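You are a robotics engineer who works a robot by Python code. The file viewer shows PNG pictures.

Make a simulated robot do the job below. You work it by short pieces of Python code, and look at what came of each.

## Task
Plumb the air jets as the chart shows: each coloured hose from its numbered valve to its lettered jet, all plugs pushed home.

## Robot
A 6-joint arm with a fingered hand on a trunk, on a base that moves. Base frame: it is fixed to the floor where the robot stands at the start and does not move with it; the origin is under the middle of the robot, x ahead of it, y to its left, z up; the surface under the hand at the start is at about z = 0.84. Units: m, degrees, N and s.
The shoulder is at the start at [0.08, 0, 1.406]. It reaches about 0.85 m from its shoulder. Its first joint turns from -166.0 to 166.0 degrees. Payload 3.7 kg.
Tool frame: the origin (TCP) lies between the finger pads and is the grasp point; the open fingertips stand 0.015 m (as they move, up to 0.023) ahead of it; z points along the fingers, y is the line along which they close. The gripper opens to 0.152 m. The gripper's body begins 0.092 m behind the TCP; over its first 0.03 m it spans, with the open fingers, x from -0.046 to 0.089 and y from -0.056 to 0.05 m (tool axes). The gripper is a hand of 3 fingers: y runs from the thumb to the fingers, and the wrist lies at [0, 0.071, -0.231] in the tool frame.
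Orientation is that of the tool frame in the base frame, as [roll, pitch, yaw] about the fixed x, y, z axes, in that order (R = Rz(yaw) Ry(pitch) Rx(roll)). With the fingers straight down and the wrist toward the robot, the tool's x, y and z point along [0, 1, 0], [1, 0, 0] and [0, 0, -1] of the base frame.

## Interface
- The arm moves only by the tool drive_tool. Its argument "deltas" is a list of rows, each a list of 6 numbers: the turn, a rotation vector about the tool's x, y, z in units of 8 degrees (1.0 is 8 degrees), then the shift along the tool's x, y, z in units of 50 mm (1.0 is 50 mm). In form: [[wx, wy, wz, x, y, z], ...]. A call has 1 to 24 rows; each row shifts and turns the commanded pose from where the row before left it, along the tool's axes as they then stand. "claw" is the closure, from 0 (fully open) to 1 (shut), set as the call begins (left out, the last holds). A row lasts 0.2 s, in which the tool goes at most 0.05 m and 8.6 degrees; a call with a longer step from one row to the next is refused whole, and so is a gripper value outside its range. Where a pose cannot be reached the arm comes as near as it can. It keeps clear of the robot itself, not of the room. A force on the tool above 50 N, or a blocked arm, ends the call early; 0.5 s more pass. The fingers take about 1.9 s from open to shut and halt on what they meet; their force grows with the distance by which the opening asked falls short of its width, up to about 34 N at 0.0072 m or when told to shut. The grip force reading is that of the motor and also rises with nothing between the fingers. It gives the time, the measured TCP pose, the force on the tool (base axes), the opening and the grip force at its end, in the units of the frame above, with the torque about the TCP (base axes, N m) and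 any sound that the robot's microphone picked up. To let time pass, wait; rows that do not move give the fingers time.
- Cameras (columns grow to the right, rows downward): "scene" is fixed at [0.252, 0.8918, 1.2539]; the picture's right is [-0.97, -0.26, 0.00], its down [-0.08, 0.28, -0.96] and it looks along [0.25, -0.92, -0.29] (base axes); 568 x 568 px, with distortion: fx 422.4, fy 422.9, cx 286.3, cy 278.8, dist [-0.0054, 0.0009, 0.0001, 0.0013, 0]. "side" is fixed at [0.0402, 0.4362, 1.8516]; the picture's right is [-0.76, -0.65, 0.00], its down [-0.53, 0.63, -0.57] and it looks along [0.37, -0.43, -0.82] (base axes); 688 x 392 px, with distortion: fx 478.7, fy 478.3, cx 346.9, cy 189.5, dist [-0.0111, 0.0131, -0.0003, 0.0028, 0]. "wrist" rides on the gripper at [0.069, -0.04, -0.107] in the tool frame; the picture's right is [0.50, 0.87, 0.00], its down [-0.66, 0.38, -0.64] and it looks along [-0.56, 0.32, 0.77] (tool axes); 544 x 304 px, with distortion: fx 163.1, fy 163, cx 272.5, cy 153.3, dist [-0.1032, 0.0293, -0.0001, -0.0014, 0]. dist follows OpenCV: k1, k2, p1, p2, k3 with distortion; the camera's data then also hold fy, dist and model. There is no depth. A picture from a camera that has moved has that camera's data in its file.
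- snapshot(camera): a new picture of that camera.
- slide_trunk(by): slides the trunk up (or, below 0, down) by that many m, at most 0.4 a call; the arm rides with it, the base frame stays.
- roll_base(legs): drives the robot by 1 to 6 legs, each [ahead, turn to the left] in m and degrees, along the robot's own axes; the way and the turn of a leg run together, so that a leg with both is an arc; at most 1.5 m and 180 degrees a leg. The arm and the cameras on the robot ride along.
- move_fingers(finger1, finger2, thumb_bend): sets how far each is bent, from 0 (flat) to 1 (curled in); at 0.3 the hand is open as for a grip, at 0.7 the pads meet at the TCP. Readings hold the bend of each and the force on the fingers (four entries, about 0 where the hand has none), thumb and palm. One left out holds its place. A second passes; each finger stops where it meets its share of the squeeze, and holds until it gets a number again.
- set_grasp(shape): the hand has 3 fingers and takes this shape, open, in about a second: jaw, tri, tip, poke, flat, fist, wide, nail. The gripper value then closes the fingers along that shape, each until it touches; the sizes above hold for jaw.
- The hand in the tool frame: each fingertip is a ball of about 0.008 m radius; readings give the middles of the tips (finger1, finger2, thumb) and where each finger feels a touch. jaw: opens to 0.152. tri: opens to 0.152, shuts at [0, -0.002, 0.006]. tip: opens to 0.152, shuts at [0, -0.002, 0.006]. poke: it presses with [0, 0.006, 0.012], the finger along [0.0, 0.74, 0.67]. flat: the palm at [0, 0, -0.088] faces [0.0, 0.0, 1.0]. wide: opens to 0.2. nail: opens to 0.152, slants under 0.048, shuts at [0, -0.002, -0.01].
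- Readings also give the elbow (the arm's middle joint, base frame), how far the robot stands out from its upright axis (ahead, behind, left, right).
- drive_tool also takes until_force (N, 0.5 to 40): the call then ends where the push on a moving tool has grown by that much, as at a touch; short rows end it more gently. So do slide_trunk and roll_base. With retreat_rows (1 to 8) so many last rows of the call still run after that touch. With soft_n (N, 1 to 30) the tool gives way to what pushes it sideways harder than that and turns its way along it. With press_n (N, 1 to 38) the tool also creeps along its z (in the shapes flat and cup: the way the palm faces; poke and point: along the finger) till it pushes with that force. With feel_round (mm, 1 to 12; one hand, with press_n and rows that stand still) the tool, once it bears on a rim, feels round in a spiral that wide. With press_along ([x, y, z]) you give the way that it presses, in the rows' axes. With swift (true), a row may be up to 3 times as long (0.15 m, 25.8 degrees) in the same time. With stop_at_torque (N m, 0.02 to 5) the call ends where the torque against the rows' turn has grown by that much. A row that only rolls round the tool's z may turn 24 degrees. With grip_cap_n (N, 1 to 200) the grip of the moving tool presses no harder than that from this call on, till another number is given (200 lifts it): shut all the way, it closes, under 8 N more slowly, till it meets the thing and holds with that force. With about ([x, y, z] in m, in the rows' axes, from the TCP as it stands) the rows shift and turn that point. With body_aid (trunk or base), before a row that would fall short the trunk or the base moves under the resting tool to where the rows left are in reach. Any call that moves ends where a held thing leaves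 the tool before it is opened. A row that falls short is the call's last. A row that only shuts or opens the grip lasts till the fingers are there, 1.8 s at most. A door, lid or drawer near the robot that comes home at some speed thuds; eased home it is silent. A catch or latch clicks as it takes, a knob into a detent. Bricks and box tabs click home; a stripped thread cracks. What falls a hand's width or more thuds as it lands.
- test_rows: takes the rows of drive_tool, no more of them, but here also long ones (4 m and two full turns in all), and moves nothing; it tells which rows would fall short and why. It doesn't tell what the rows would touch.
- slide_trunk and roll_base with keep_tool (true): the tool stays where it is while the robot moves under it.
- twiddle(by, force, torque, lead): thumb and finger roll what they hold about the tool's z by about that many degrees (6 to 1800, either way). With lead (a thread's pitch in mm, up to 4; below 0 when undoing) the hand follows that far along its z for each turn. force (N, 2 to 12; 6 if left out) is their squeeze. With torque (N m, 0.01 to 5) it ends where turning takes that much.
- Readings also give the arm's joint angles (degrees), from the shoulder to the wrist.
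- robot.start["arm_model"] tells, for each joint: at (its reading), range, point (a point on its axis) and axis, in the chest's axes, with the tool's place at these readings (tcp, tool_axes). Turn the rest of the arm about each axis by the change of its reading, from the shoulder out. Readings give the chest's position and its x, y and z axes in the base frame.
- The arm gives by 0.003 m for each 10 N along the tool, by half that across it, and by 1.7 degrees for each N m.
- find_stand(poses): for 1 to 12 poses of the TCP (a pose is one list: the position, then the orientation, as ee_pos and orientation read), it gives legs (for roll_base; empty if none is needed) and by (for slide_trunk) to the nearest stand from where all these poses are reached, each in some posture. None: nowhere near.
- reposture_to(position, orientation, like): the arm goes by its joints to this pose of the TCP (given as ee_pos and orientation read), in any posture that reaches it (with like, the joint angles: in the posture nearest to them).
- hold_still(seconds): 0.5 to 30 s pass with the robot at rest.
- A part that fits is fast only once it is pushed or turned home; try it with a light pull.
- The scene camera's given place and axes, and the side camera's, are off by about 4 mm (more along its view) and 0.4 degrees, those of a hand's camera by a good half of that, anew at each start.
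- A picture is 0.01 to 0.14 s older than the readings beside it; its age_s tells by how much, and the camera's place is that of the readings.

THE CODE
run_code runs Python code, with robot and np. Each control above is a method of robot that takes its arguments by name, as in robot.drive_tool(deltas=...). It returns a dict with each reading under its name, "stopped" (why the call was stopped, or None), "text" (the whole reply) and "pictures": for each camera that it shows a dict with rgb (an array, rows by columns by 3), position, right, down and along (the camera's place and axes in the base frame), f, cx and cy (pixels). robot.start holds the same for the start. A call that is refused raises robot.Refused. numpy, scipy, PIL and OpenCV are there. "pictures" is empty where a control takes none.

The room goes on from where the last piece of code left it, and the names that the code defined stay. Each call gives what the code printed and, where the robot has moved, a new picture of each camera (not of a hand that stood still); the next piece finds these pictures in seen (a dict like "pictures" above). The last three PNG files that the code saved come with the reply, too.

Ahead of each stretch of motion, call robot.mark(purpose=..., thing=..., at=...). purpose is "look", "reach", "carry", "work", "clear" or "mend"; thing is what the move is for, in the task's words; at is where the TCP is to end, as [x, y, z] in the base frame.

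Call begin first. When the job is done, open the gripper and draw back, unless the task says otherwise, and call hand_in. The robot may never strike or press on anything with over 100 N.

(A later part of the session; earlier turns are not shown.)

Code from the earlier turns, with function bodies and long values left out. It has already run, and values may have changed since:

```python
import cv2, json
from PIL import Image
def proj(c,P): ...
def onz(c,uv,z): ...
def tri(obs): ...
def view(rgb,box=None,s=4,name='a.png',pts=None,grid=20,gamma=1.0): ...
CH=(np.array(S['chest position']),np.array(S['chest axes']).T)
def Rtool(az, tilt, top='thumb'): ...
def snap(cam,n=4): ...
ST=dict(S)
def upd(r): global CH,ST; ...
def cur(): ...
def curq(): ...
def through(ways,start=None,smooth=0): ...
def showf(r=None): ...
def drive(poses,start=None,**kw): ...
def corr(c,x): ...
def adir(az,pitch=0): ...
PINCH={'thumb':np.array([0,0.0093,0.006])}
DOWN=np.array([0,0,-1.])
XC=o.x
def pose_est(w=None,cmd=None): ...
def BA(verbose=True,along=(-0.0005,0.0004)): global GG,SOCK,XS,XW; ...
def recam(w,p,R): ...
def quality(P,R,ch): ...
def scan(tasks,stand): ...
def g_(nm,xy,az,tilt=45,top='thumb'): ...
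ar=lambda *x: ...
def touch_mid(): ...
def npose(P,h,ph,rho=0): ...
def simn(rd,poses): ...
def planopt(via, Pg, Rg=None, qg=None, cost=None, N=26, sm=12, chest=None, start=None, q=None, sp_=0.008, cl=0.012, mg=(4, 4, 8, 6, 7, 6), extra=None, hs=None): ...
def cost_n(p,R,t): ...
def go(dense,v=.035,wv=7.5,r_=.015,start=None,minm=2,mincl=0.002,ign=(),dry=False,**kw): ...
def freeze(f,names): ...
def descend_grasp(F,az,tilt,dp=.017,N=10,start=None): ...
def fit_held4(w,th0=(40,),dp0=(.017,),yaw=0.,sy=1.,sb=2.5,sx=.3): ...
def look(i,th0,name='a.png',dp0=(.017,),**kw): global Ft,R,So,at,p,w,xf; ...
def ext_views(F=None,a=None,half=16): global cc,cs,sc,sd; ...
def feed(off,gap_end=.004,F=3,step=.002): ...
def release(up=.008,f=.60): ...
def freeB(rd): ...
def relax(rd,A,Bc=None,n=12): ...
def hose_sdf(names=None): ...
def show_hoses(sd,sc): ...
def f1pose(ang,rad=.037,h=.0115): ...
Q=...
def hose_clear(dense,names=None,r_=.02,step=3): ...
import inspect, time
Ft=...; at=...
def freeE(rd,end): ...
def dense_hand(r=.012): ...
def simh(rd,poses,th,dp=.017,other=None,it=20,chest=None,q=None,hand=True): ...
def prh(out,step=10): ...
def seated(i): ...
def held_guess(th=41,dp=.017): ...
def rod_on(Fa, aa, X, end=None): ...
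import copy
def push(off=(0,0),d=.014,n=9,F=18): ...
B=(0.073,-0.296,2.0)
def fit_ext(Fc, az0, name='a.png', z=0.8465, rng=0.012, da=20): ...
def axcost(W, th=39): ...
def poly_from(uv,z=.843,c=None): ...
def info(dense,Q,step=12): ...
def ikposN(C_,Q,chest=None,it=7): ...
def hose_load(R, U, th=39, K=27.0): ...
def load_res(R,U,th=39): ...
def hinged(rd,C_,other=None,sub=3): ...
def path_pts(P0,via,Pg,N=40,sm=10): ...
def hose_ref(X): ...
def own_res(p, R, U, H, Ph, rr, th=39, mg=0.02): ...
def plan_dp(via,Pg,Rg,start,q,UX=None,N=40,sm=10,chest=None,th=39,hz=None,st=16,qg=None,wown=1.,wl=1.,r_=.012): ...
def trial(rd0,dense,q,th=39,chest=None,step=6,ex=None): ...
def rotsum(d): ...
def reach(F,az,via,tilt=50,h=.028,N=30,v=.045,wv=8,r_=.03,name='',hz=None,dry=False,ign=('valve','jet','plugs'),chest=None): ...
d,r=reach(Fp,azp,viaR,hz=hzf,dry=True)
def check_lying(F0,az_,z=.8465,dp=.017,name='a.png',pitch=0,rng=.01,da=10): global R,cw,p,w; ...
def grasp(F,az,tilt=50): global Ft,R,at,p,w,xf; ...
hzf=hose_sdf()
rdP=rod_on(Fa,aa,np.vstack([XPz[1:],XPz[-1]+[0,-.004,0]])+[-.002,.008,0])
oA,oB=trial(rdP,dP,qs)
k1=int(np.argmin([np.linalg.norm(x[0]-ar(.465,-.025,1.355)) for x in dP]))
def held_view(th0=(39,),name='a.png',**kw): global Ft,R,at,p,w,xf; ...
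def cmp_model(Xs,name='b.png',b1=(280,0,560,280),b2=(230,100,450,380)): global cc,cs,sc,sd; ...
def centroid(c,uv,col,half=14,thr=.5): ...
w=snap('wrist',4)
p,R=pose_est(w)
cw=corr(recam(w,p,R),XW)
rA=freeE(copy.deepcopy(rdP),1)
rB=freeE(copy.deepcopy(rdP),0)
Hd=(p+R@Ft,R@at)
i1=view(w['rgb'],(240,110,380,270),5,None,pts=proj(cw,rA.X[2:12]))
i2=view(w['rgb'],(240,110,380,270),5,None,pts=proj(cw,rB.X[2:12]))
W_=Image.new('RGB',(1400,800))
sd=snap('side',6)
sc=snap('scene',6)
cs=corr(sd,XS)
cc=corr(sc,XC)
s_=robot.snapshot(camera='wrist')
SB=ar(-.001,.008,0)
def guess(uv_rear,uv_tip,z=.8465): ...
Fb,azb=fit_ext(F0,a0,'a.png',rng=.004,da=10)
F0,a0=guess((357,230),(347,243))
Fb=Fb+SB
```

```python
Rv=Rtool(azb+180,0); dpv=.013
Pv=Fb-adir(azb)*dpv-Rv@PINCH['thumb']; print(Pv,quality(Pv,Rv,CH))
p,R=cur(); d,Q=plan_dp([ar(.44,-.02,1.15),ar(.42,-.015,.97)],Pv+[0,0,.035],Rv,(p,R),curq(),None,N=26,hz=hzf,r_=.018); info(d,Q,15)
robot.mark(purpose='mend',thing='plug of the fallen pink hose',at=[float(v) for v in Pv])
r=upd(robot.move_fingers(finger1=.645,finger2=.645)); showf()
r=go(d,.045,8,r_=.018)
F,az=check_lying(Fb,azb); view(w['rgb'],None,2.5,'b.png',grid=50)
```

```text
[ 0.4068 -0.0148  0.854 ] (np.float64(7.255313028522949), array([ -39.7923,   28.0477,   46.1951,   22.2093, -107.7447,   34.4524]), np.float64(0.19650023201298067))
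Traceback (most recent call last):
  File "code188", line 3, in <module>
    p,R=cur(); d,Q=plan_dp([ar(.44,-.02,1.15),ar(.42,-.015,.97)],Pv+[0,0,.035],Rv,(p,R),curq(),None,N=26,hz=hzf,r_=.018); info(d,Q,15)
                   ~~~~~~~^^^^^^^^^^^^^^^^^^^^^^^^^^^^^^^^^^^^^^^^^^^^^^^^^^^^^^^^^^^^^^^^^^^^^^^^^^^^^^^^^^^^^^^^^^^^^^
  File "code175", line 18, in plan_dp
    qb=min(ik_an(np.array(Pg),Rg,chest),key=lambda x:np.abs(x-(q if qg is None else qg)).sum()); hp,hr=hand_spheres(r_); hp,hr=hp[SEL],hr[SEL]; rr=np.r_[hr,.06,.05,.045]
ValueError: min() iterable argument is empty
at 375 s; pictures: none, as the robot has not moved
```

```python
for tl in (-8,-14,-20):
    for nm,Fx,ax in (('pick',Fb,azb),('lay',ar(.345,.085,.8465),105),('lay',ar(.36,.075,.8465),95)):
        Rv=Rtool(ax+180,tl); Pv=Fx-adir(ax)*dpv-Rv@PINCH['thumb']
        print(tl,nm,[(round(m),None if q is None else np.round(q).tolist()) for m,q,_ in (quality(Pv+[0,0,h],Rv,CH) for h in (0,.035))])
scan([g_('B %d'%a_,(.35,.07),a_,50) for a_ in (85,95,105,120)],B)
# model of the fallen hose
uv=[(355.5,227.5),(365,217),(374,205),(380,190),(381,175),(377,160),(368,146),(355,140),(340,138),(325,140),(307,150),(293,157.5)]
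zz=[.8465,.848,.852,.858,.865,.872,.878,.879,.876,.868,.853,.845]
XF=np.array([onz(cs,u,z) for u,z in zip(uv,zz)])+SB; print(np.round(XF,3),np.linalg.norm(np.diff(XF,axis=0),axis=1).sum())
rdP=rod_on(Fb,adir(azb),XF[1:],0); relax(rdP,(Fb,adir(azb)),None,3); cmp_model([rdP.X-SB],b1=(280,110,430,260),b2=(210,240,370,370))
```

```text
-8 pick [(8, [-42.0, 21.0, 60.0, 19.0, -107.0, 38.0]), (0, [-42.0, 19.0, 70.0, 20.0, -115.0, 41.0])]
-8 lay [(15, [-63.0, 28.0, 47.0, -20.0, -100.0, -40.0]), (5, [-63.0, 26.0, 60.0, -21.0, -110.0, -43.0])]
-8 lay [(12, [-60.0, 28.0, 48.0, -17.0, -103.0, -33.0]), (3, [-60.0, 25.0, 60.0, -18.0, -112.0, -36.0])]
-14 pick [(11, [-45.0, 16.0, 67.0, 17.0, -104.0, 40.0]), (3, [-45.0, 15.0, 77.0, 17.0, -112.0, 43.0])]
-14 lay [(16, [-60.0, 23.0, 56.0, -17.0, -99.0, -42.0]), (7, [-60.0, 21.0, 67.0, -18.0, -108.0, -45.0])]
-14 lay [(14, [-58.0, 23.0, 57.0, -15.0, -101.0, -35.0]), (5, [-58.0, 21.0, 68.0, -15.0, -110.0, -38.0])]
-20 pick [(15, [-47.0, 13.0, 73.0, 13.0, -100.0, 42.0]), (7, [-47.0, 12.0, 82.0, 14.0, -108.0, 44.0])]
-20 lay [(19, [-58.0, 19.0, 63.0, -14.0, -96.0, -45.0]), (11, [-58.0, 18.0, 73.0, -14.0, -104.0, -47.0])]
-20 lay [(16, [-56.0, 18.0, 64.0, -12.0, -99.0, -37.0]), (8, [-56.0, 17.0, 74.0, -12.0, -107.0, -39.0])]
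  B 85                   dz -0.15..+0.07 best 17 at -0.01 [-37.  -9.  86. 102. -48.  72.]
  B 95                   dz -0.15..+0.07 best 18 at -0.05 [-31.  -6.  90.  93. -62.  84.]
  B 105                  dz -0.12..+0.07 best 21 at +0.02 [-28.   6.  61.  96. -76.  66.]
  B 120                  dz -0.12..+0.02 best 24 at -0.01 [-27.  13.  59.  90. -91.  72.]
[[ 0.399 -0.018  0.846]
 [ 0.4   -0.055  0.848]
 [ 0.403 -0.094  0.852]
 [ 0.418 -0.135  0.858]
 [ 0.441 -0.169  0.865]
 [ 0.476 -0.196  0.872]
 [ 0.52  -0.213  0.878]
 [ 0.558 -0.206  0.879]
 [ 0.594 -0.188  0.876]
 [ 0.625 -0.162  0.868]
 [ 0.647 -0.114  0.853]
 [ 0.663 -0.076  0.845]] 0.47134550201225733
at 375 s; pictures: b.png
```

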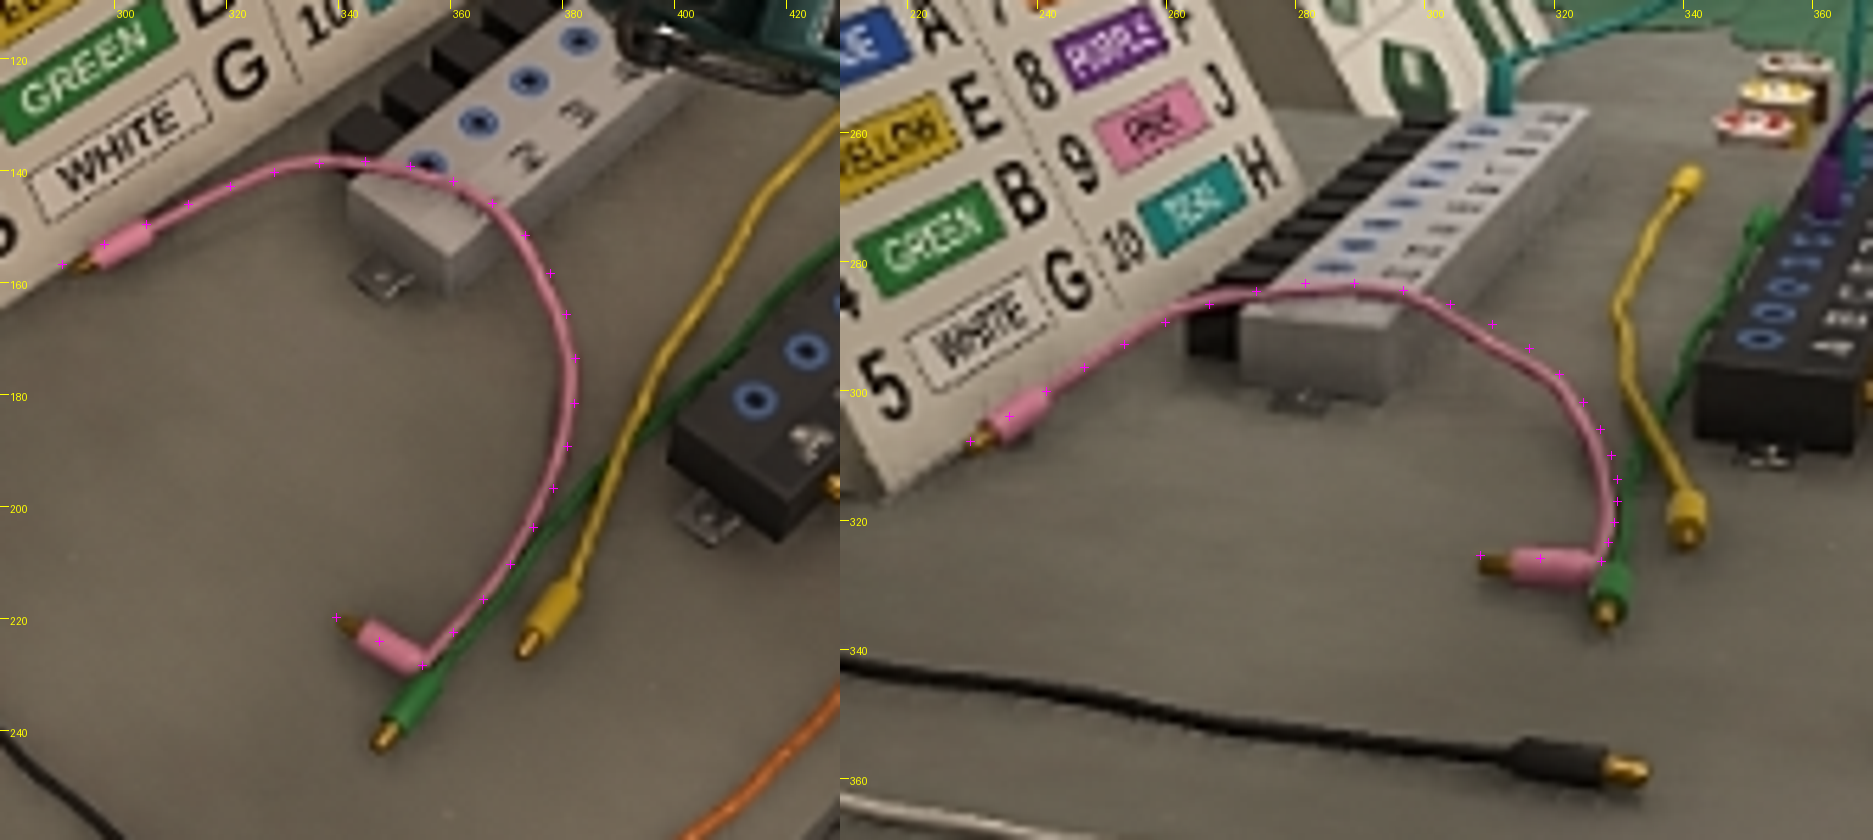

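```python
Rv=Rtool(azb+180,-20); Pv=Fb-adir(azb)*dpv-Rv@PINCH['thumb']
p,R=cur(); d,Q=plan_dp([ar(.45,-.02,1.15),ar(.42,-.015,.97)],Pv+[0,0,.03],Rv,(p,R),curq(),None,N=26,hz=hzf,r_=.018); info(d,Q,15)
if go(d,.045,8,r_=.018,dry=True) is not None:
    robot.mark(purpose='mend',thing='plug of the fallen pink hose',at=[float(v) for v in Pv])
    r=upd(robot.move_fingers(finger1=.645,finger2=.645)); showf()
    r=go(d,.045,8,r_=.018)
    F,az=check_lying(Fb,azb); view(w['rgb'],None,2.5,'b.png',grid=50)
```

```text
dp cost 16.5
[ 0.46  -0.023  1.352] head  105 pitch  56 xz 0.55 [-25.  -2. 107. 145. -72.  -3.]
[ 0.457 -0.022  1.297] head   98 pitch  37 xz 0.78 [-16.  -7. 112. 126. -75.  13.]
[ 0.455 -0.022  1.242] head   96 pitch  19 xz 0.93 [-10.  -9. 118. 107. -80.  26.]
[ 0.452 -0.021  1.187] head   95 pitch   0 xz 0.98 [ -8.  -9. 122.  89. -86.  35.]
[ 0.447 -0.019  1.132] head   97 pitch -16 xz 0.93 [-12.  -7. 124.  73. -93.  42.]
[ 0.438 -0.018  1.077] head  101 pitch -33 xz 0.80 [-19.  -5. 123.  57. -98.  45.]
[ 0.429 -0.016  1.023] head  109 pitch -48 xz 0.61 [ -27.   -2.  118.   43. -103.   47.]
[ 0.42  -0.015  0.968] head  125 pitch -61 xz 0.39 [ -36.    2.  108.   30. -107.   46.]
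[ 0.41  -0.015  0.914] head  158 pitch -70 xz 0.15 [ -43.    7.   93.   20. -108.   45.]
rows 20 margin 7.0 step 9.3 q3min 80 {'table': (0.0284, 19, 4)} qend [ -47.   12.   80.   14. -107.   44.]
bend [0.64, 0.64, 1.0] forces [0.0, 0.1, 0.0, 0.0, 0.1, 0.0] tips [[0.0161, 0.0104, 0.0058], [-0.0158, 0.0092, 0.0062], [0.0001, 0.0282, -0.0413]] {}
rows 20 margin 7.0 step 9.3 q3min 80 {'table': (0.0284, 19, 4)} qend [ -47.   12.   80.   14. -107.   44.]
t 380.9 stop None pos [0.4031, -0.0135, 0.8787] rpy [160.3, -0.1, 98.1] F [-0.5, -0.1, -0.4] w 0.0376 ff 0.0 q [-47.4, 11.5, 0.0, 80.2, 13.9, -106.6, 43.6] chest [0.0745, -0.296, 1.4749]
plug [ 0.4291 -0.0142  0.8465] az 8.7 score 0.43 | hand az -171.9; tips behind front 15.1, side 4.3, above axis 29.8 mm
at 381 s; pictures: scene, wrist, side, a.png, b.png
```

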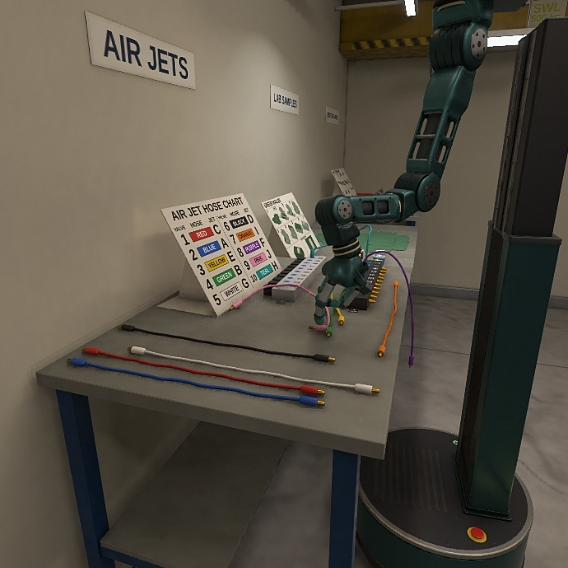

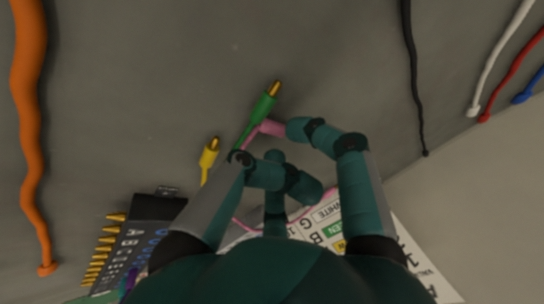

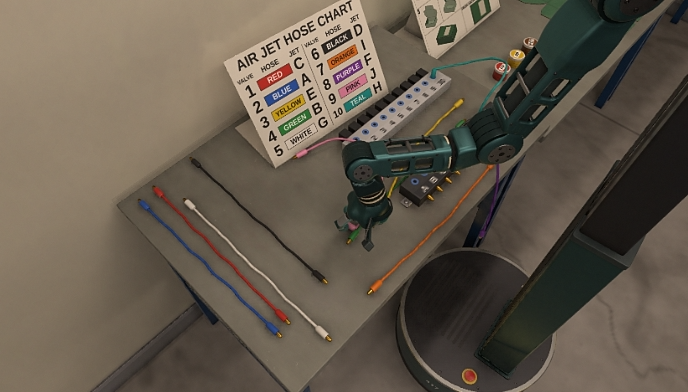

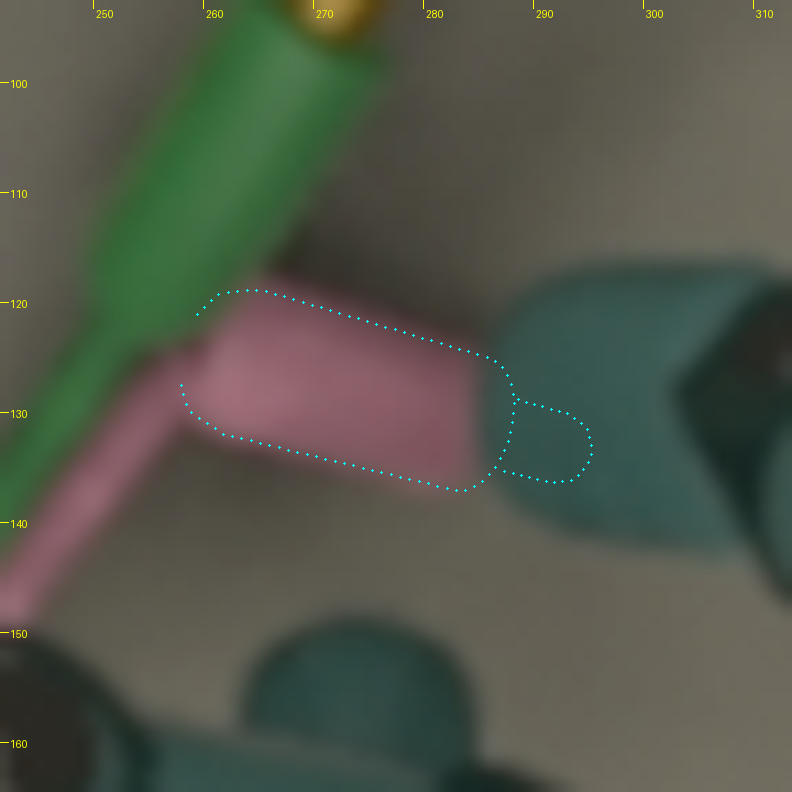

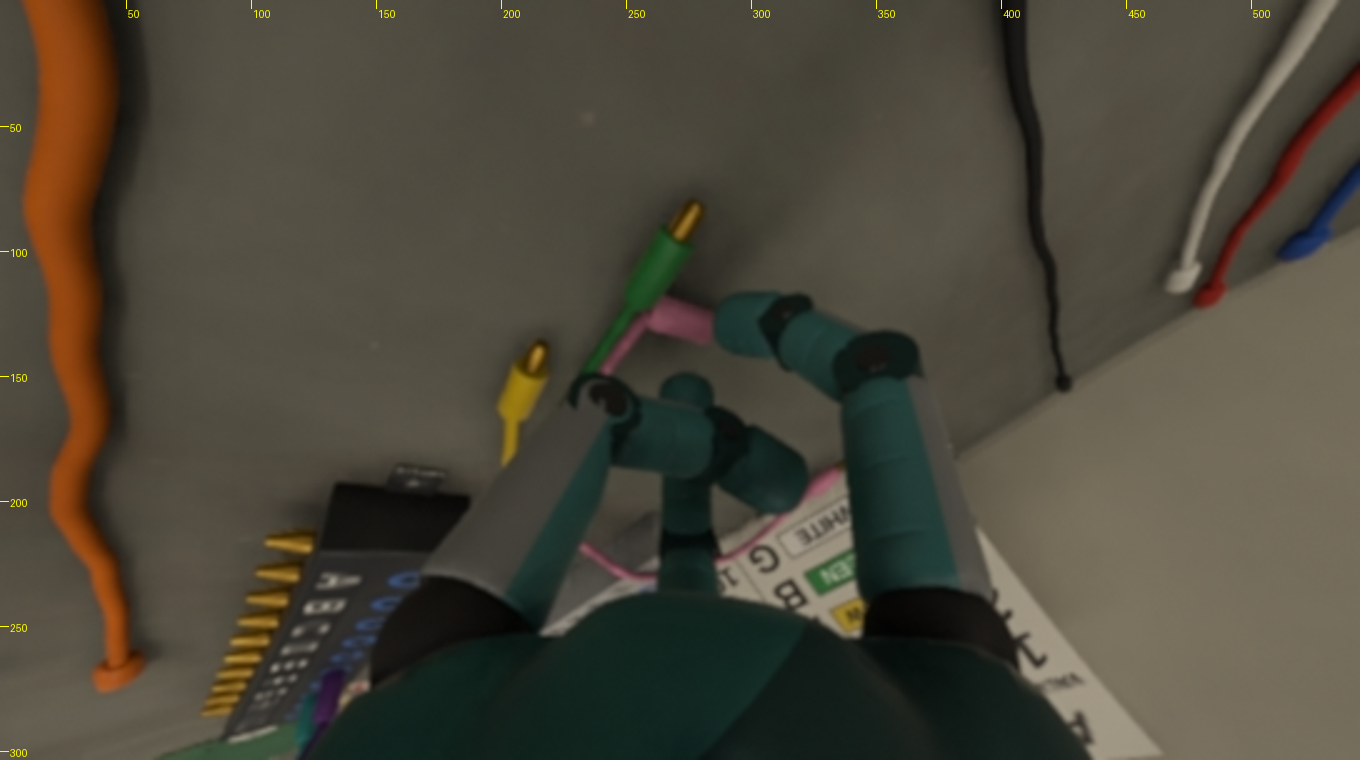

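```python
def ffs(n=''):
    t=np.array(ST['fingertips'])*1000; print(n,'t',ST['time_s'],'bend',ST['bend'][:2],'ff',ST['finger forces'][:2],'tips',np.round(t[0],1),np.round(t[1],1),'F',ST['force'])
dpv=.014; Rv=Rtool(az+180,-20); Pv=F-adir(az)*dpv-Rv@PINCH['thumb']
r=go(through([(Pv+[0,0,.014],Rv),(Pv+[0,0,.004],Rv)],start=(p,R),smooth=4),.012,5,start=(p,R),ign=('table',),until_force=4)
r=upd(robot.drive_tool(deltas=[[0]*6]*4,press_n=6,press_along=[float(v) for v in cur()[1].T@DOWN])); ffs('pressed')
r=upd(robot.move_fingers(finger1=.68,finger2=.68)); ffs('.68')
p,R=cur(); r=drive([(p+[0,0,.004],R),(p+[0,0,.007],R)]); ffs('lifted')
w=snap('wrist',4); view(w['rgb'],(235,95,325,185),9,'a.png',gamma=.6)
```

```text
rows 4 margin 9.2 step 2.0 q3min 74 {'table': (0.0019, 3, 0)} qend [ -47.   12.   74.   13. -101.   41.]
t 382.3 stop None pos [0.4057, -0.0184, 0.8554] rpy [160.2, 0.3, 98.4] F [0.0, 0.8, 0.1] w 0.0376 ff 0.0 q [-46.8, 12.3, 0.0, 74.0, 13.0, -101.7, 41.3] chest [0.0739, -0.2974, 1.4745]
pressed t 383.6 bend [0.63, 0.64] ff [2.7, 3.8] tips [17.7 10.1  6.3] [-16.5  10.6   5.8] F [-0.3, -1.6, 7.0]
.68 t 384.6 bend [0.65, 0.65] ff [5.9, 9.3] tips [13.6  7.4  8.5] [-12.9   8.6   8.3] F [-0.7, 0.2, 12.8]
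t 385.5 stop None pos [0.4057, -0.0184, 0.8571] rpy [159.8, -0.1, 98.5] F [0.0, 0.4, 2.4] w 0.0418 ff 3.3 q [-46.8, 11.8, 0.0, 75.2, 13.0, -102.0, 41.4] chest [0.0733, -0.2982, 1.4727]
lifted t 385.5 bend [0.65, 0.65] ff [4.2, 2.7] tips [12.9  7.1 10.8] [-13.    6.9   9.8] F [0.0, 0.4, 2.4]
at 385 s; pictures: scene, wrist, side, a.png
```

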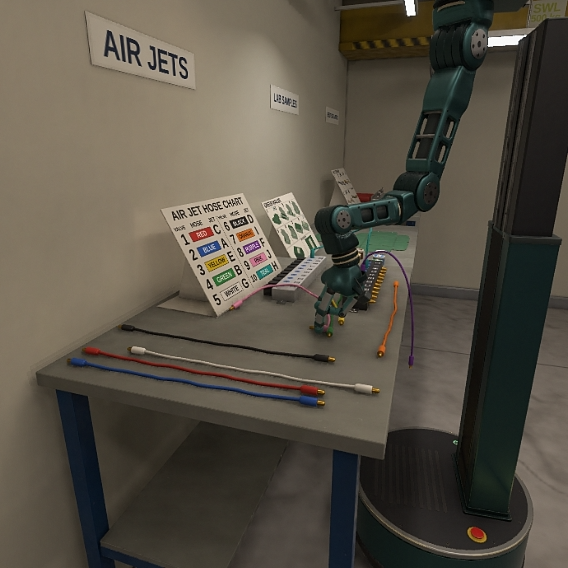

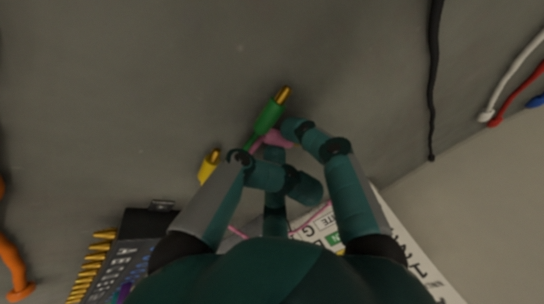

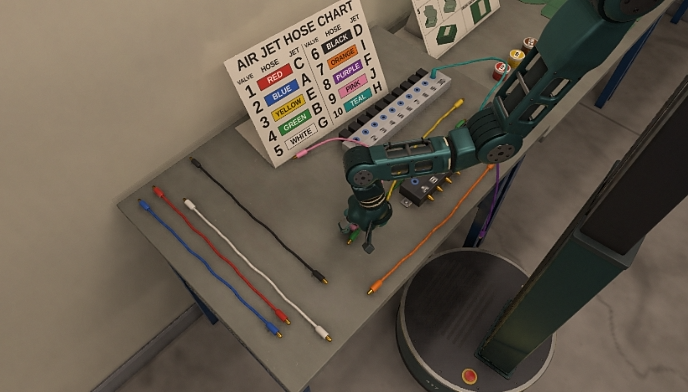

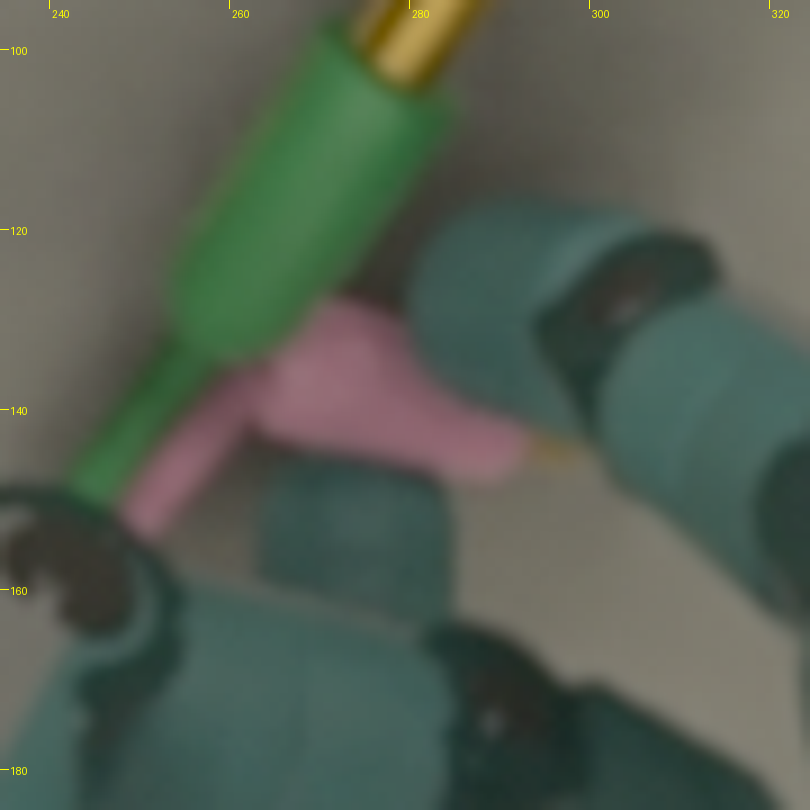

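```python
r=upd(robot.move_fingers(finger1=.70,finger2=.70)); ffs('.70')
p,R=cur(); r=drive([(p+[0,0,.004],R),(p+[0,0,.008],R),(p+[0,0,.011],R)]); ffs('lifted')
w=snap('wrist',4); view(w['rgb'],(235,95,325,185),9,'a.png',gamma=.6)
```

```text
.70 t 386.5 bend [0.65, 0.66] ff [3.0, 2.9] tips [14.3  8.1  8.5] [-12.2   7.9   7.9] F [-0.1, -0.5, -0.1]
t 387.5 stop None pos [0.4049, -0.0183, 0.8675] rpy [159.9, 0.0, 98.5] F [0.3, -0.9, -0.2] w 0.0396 ff 2.7 q [-46.9, 11.4, 0.0, 78.0, 13.2, -104.4, 42.1] chest [0.0732, -0.2966, 1.4742]
lifted t 387.5 bend [0.65, 0.66] ff [3.0, 2.8] tips [14.3  8.1  8.5] [-12.2   7.9   7.9] F [0.3, -0.9, -0.2]
at 388 s; pictures: scene, wrist, side, a.png
```

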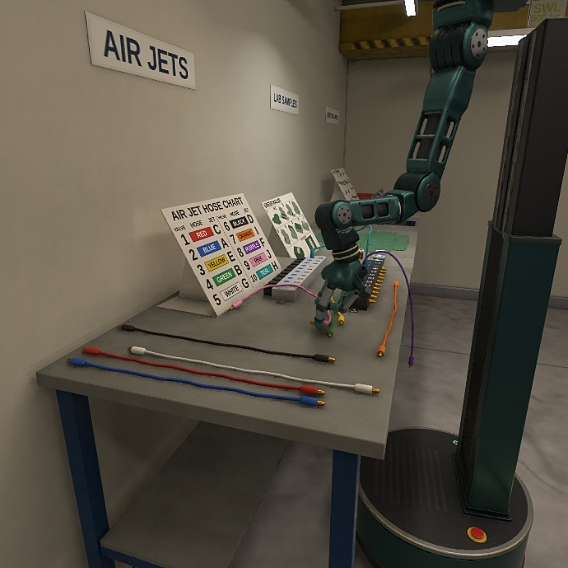

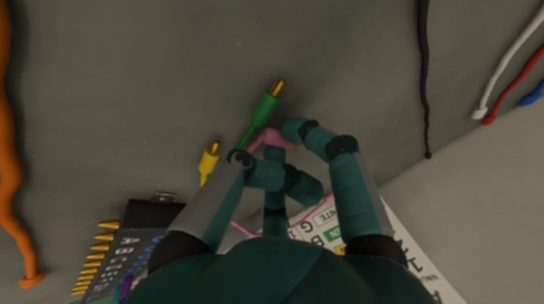

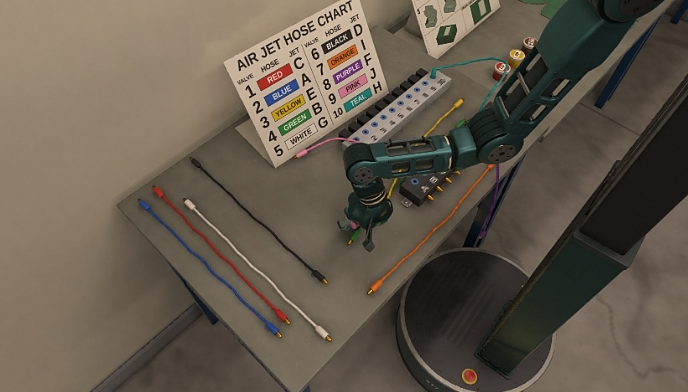

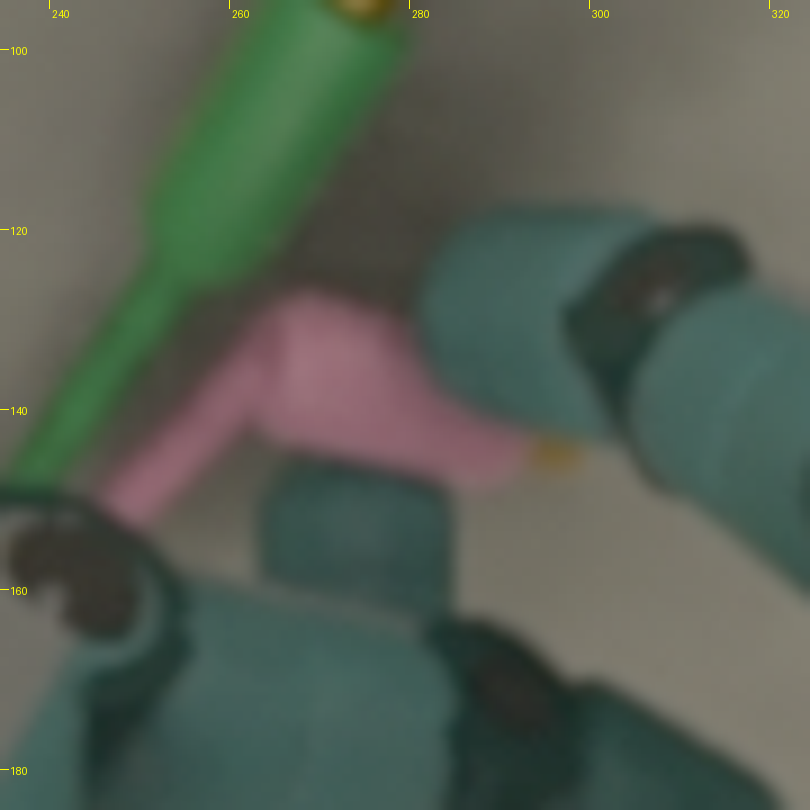

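```python
r=upd(robot.move_fingers(finger1=.74,finger2=.74)); ffs('.74')
p,R=pose_est()
def simB(rd,Cs,other=None,n=3):
    out=[]
    for F_,a_ in Cs:
        for k in range(n): rd.step((F_,a_),other,it=20)
        out.append((F_,np.eye(3),rd.X.copy()))
    return out
for Fl,al in ((ar(.345,.085,.8465),105),(ar(.37,.085,.8465),100),(ar(.43,.08,.8465),90)):
    rd=copy.deepcopy(rdP); Cs=[(F+(Fl-F)*t+[0,0,.025*np.sin(np.pi*t)**.5],adir(az+(al-az)*t)) for t in np.linspace(0,1,30)]
    o=simB(rd,Cs); X=rd.X; u=X[4]-X[2]; a_=X[-1]-X[-3]; rd2=copy.deepcopy(rd); relax(rd2,None,None,8)
    print(Fl,al,'hose az',round(np.degrees(np.arctan2(u[1],u[0]))),'tail',np.round(X[-2],3),round(np.degrees(np.arctan2(a_[1],a_[0]))),'mid',np.round(X[12],3),'after release',np.round(rd2.X[1]-X[1],3))
w=snap('wrist',4); view(w['rgb'],(235,95,325,185),9,'a.png',gamma=.6)
```

```text
.74 t 388.7 bend [0.71, 0.71] ff [0.1, 0.0] tips [6.2 4.3 3.5] [-4.4  2.6  3.7] F [0.1, -0.1, -0.5]
[0.345  0.085  0.8465] 105 hose az -71 tail [ 0.66  -0.097  0.847] 52 mid [ 0.455 -0.136  0.843] after release [ 0. -0.  0.]
[0.37   0.085  0.8465] 100 hose az -75 tail [ 0.661 -0.098  0.847] 57 mid [ 0.462 -0.143  0.843] after release [ 0. -0.  0.]
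[0.43   0.08   0.8465] 90 hose az -85 tail [ 0.662 -0.099  0.848] 67 mid [ 0.485 -0.157  0.865] after release [-0.    -0.001  0.   ]
at 389 s; pictures: scene, wrist, side, a.png
```

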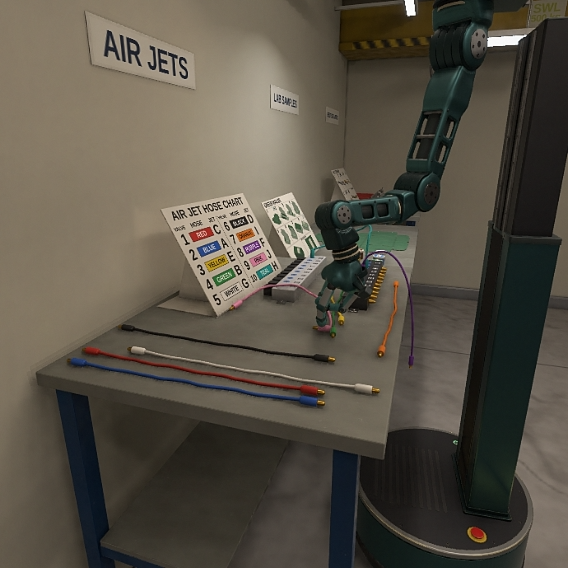

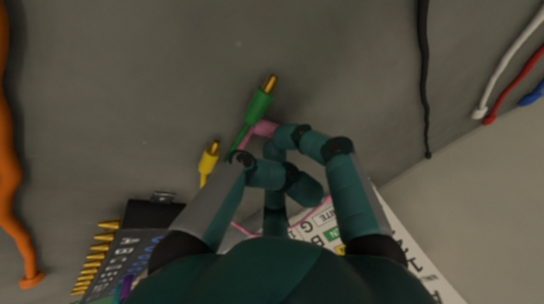

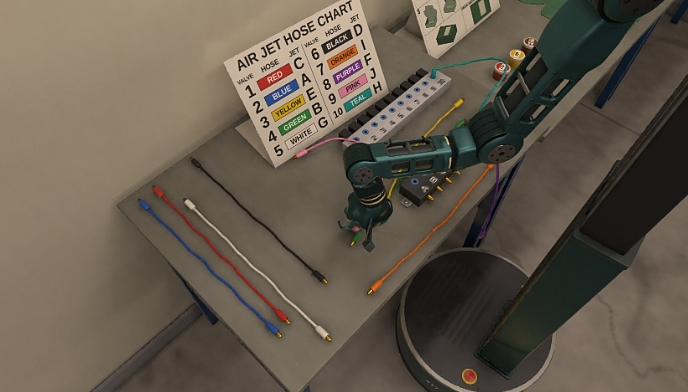

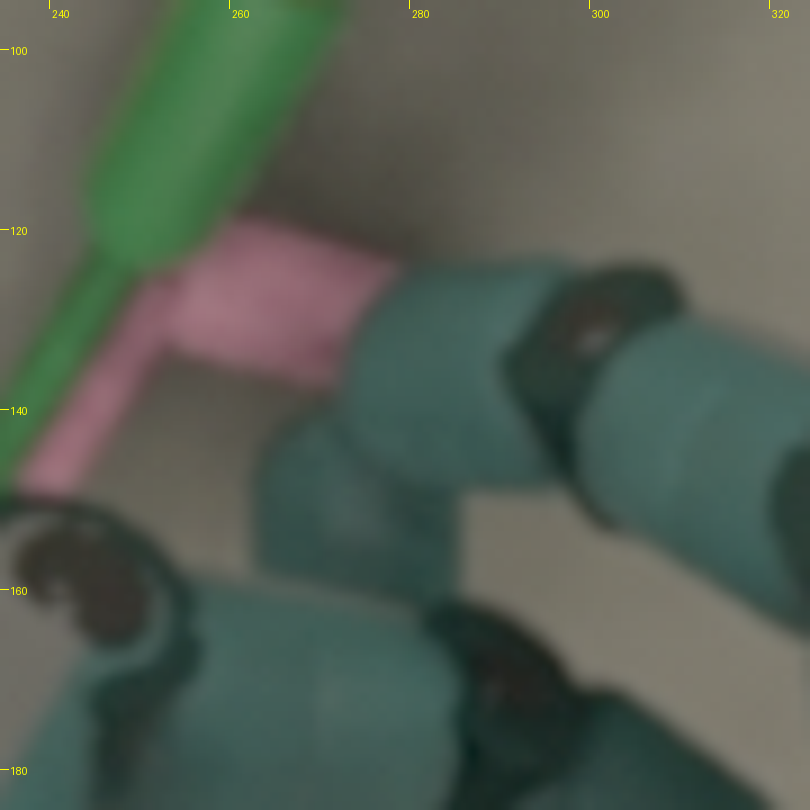

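```python
r=upd(robot.move_fingers(finger1=.645,finger2=.645))
F,az=check_lying(F+[-.004,0,0],az,rng=.005)
Rv=Rtool(az+180,-20); Pv=F-adir(az)*dpv-Rv@PINCH['thumb']; print(Pv-p)
```

```text
plug [ 0.4212 -0.0147  0.8465] az 11.1 score 0.44 | hand az -171.5; tips behind front 5.3, side -0.3, above axis 19.2 mm
[-0.0073 -0.0014 -0.017 ]
at 390 s; pictures: scene, wrist, side, a.png
```

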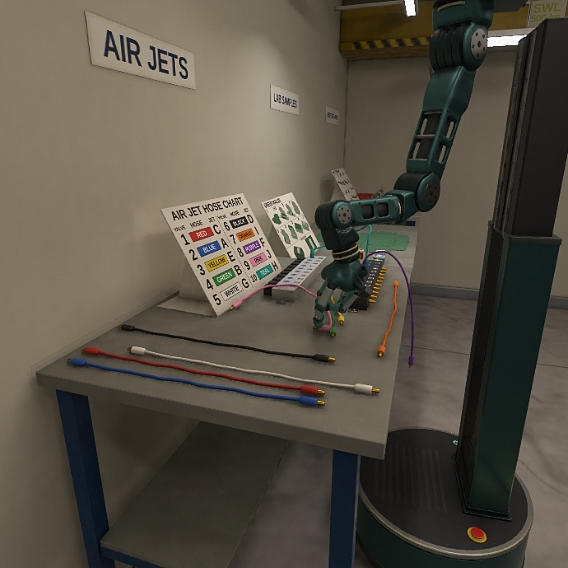

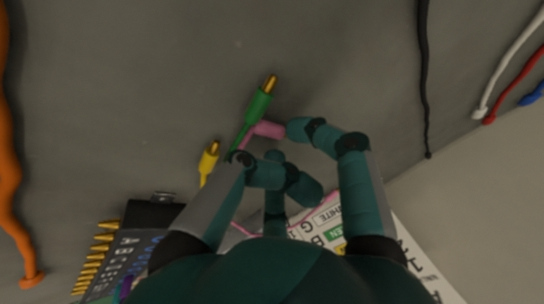

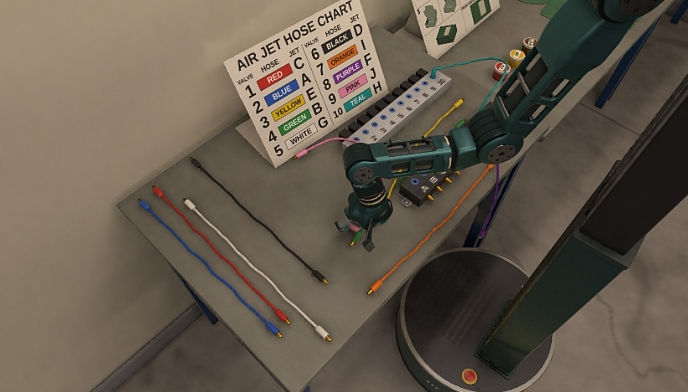

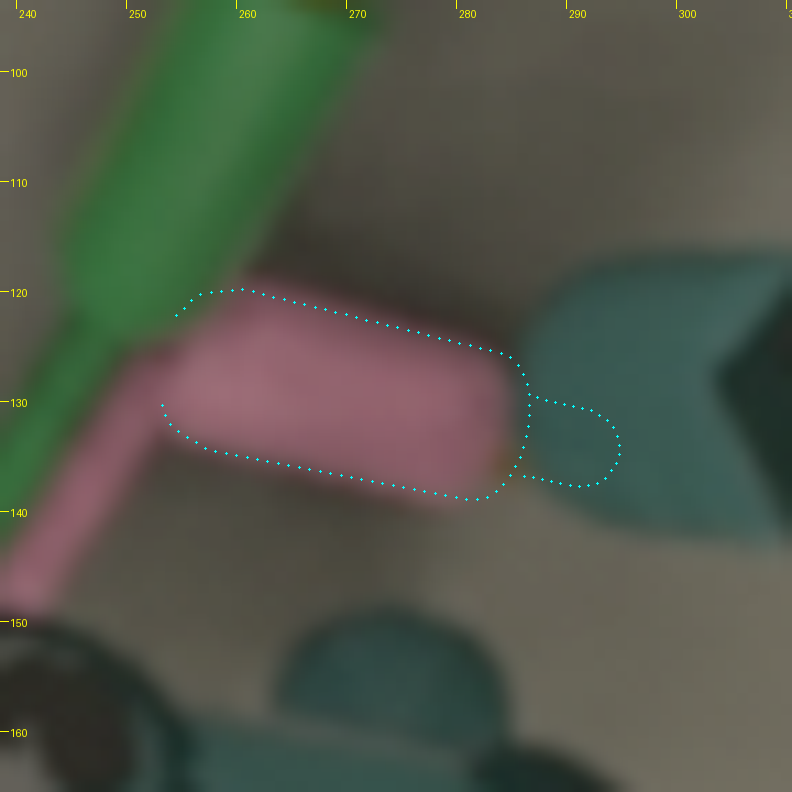

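```python
F=ar(.4198,-.0150,.8465); az=10.5; Rv=Rtool(az+180,-20); Pv=F-adir(az)*dpv-Rv@PINCH['thumb']
r=go(through([(Pv+[0,0,.012],Rv),(Pv+[0,0,.004],Rv)],start=(p,R),smooth=2),.008,5,start=(p,R),ign=('table',),until_force=4)
r=upd(robot.drive_tool(deltas=[[0]*6]*4,press_n=9,press_along=[float(v) for v in cur()[1].T@DOWN])); ffs('pressed')
r=upd(robot.move_fingers(finger1=.71,finger2=.71)); ffs('.71')
p,R=cur(); r=drive([(p+[0,0,.005],R),(p+[.002,0,.012],R),(p+[.004,.002,.02],R)]); ffs('lifted')
Fl=ar(.352,.082,.8465); al=102; Rl=Rtool(al+180,-20); Pl=Fl-adir(al)*dpv-Rl@PINCH['thumb']
if min(ST['finger forces'][:2])>1.5:
    p,R=cur(); Rm=Rtool(180+55,-20)
    d=through([(ar(.40,.035,.882),Rm),(Pl+[.004,-.002,.02],Rl),(Pl+[0,0,.004],Rl)],smooth=4)
    robot.mark(purpose='mend',thing='lay the pink plug in the clear',at=[float(v) for v in Pl])
    r=go(d,.015,7.5,ign=('table',)); ffs('laid')
w=snap('wrist',4); view(w['rgb'],(235,95,325,185),9,'a.png',gamma=.6)
```

```text
rows 4 margin 10.7 step 1.1 q3min 76 {'table': (0.0019, 3, 0)} qend [ -48.   11.   76.   13. -102.   40.]
t 391.0 stop None pos [0.3972, -0.0205, 0.8552] rpy [159.8, 0.1, 100.1] F [0.6, 0.4, 2.1] w 0.0381 ff 0.1 q [-47.6, 10.5, 0.0, 76.4, 12.7, -102.2, 40.4] chest [0.0733, -0.2966, 1.4742]
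pressed t 392.2 bend [0.65, 0.64] ff [6.2, 5.0] tips [16.4  8.8  6.2] [-17.3  10.4   5.9] F [-0.7, -1.1, 10.9]
.71 t 393.3 bend [0.66, 0.65] ff [11.5, 11.5] tips [11.3  7.9  8.5] [-13.3   8.2   9.4] F [-1.3, -1.4, 18.4]
t 394.6 stop stopped in row 3: the held thing left the tool; the commanded pose is now the measured one pos [0.4023, -0.0186, 0.8695] rpy [159.8, 0.1, 100.6] F [0.7, 0.2, 0.5] w 0.0412 ff 0.0 q [-47.3, 11.0, 0.0, 78.8, 12.6, -105.3, 40.4] chest [0.0744, -0.2968, 1.4732]
lifted t 394.6 bend [0.69, 0.68] ff [0.0, 0.0] tips [6.6 3.4 8.2] [-8.   5.4  8.1] F [0.7, 0.2, 0.5]
at 395 s; pictures: scene, wrist, side, a.png
```

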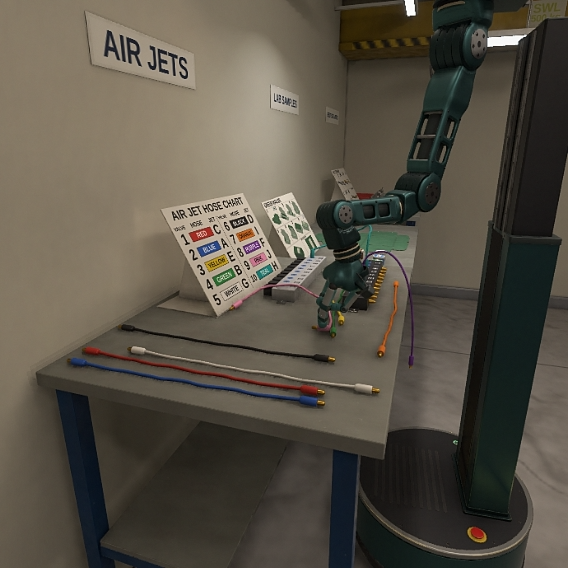

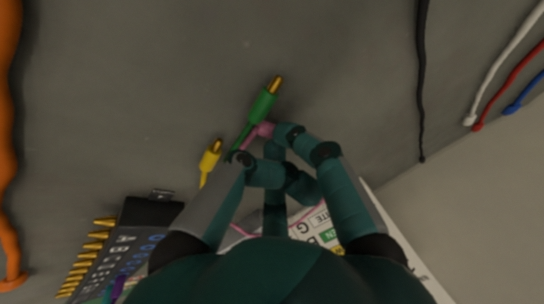

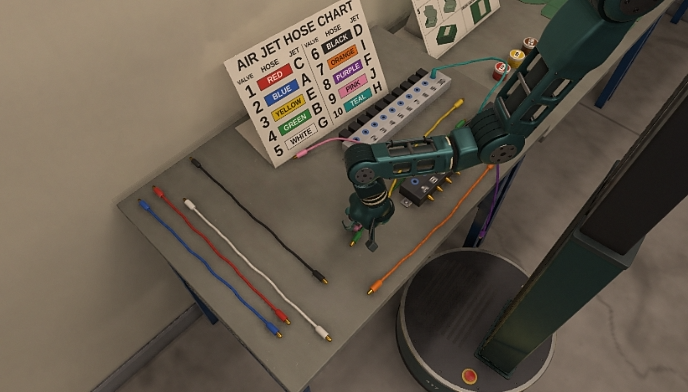

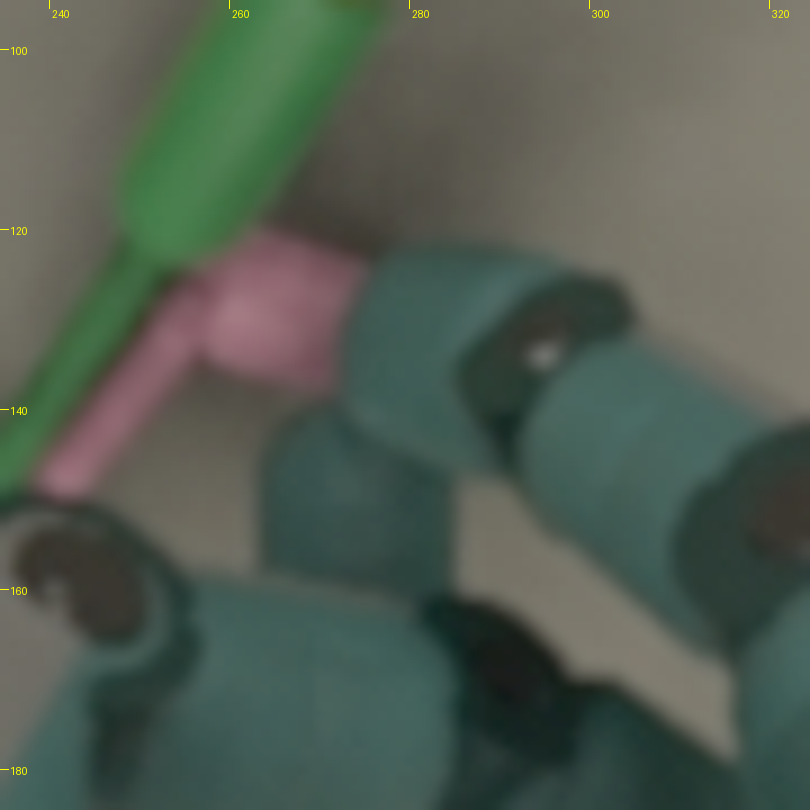

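```python
r=upd(robot.move_fingers(finger1=.645,finger2=.645))
F,az=check_lying(F,az,rng=.005)
F=F-adir(az)*.001; Rv=Rtool(az+180,-20); Pv=F-adir(az)*dpv-Rv@PINCH['thumb']; print(Pv-p)
if np.linalg.norm(F[:2]-[.4198,-.015])<.008:
    r=go(through([(Pv+[0,0,.012],Rv),(Pv+[0,0,.004],Rv)],start=(p,R),smooth=2),.008,5,start=(p,R),ign=('table',),until_force=4)
    r=upd(robot.drive_tool(deltas=[[0]*6]*4,press_n=6,press_along=[float(v) for v in cur()[1].T@DOWN])); ffs('pressed')
    r=upd(robot.move_fingers(finger1=.68,finger2=.68)); ffs('.68')
    p,R=cur(); r=drive([(p+[0,0,.004],R),(p+[0,0,.007],R),(p+[0,0,.010],R),(p+[0,0,.012],R)]); ffs('lifted')
    w=snap('wrist',4); view(w['rgb'],(235,95,325,185),9,'b.png',gamma=.6)
```

```text
plug [ 0.4216 -0.0165  0.8465] az 9.8 score 0.44 | hand az -169.3; tips behind front 8.6, side 1.6, above axis 20.3 mm
[-0.0047 -0.0021 -0.0177]
rows 2 margin 10.9 step 1.7 q3min 76 {'table': (0.0019, 1, 0)} qend [ -48.   10.   77.   13. -102.   41.]
t 396.6 stop None pos [0.397, -0.021, 0.8551] rpy [159.9, 0.2, 100.0] F [-0.5, -0.1, 1.0] w 0.0378 ff 0.0 q [-47.8, 10.6, 0.0, 76.2, 12.7, -102.2, 40.7] chest [0.0745, -0.2967, 1.4732]
pressed t 397.9 bend [0.65, 0.64] ff [5.3, 1.8] tips [16.6  8.5  6.6] [-17.7   9.8   6.6] F [-0.5, -1.6, 6.3]
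.68 t 399.2 bend [0.67, 0.66] ff [3.7, 16.8] tips [11.8  7.3  6.7] [-13.1   7.6   8.7] F [1.1, 0.3, 13.4]
t 400.5 stop None pos [0.3961, -0.0208, 0.8626] rpy [159.9, -0.1, 99.6] F [0.3, 0.5, 0.8] w 0.0373 ff 0.6 q [-47.5, 10.2, 0.0, 78.4, 13.0, -103.7, 41.3] chest [0.0738, -0.2968, 1.4738]
lifted t 400.5 bend [0.69, 0.67] ff [0.3, 1.3] tips [8.8 4.2 4.6] [-10.3   6.2   7.9] F [0.3, 0.5, 0.8]
at 401 s; pictures: scene, wrist, side, a.png, b.png
```

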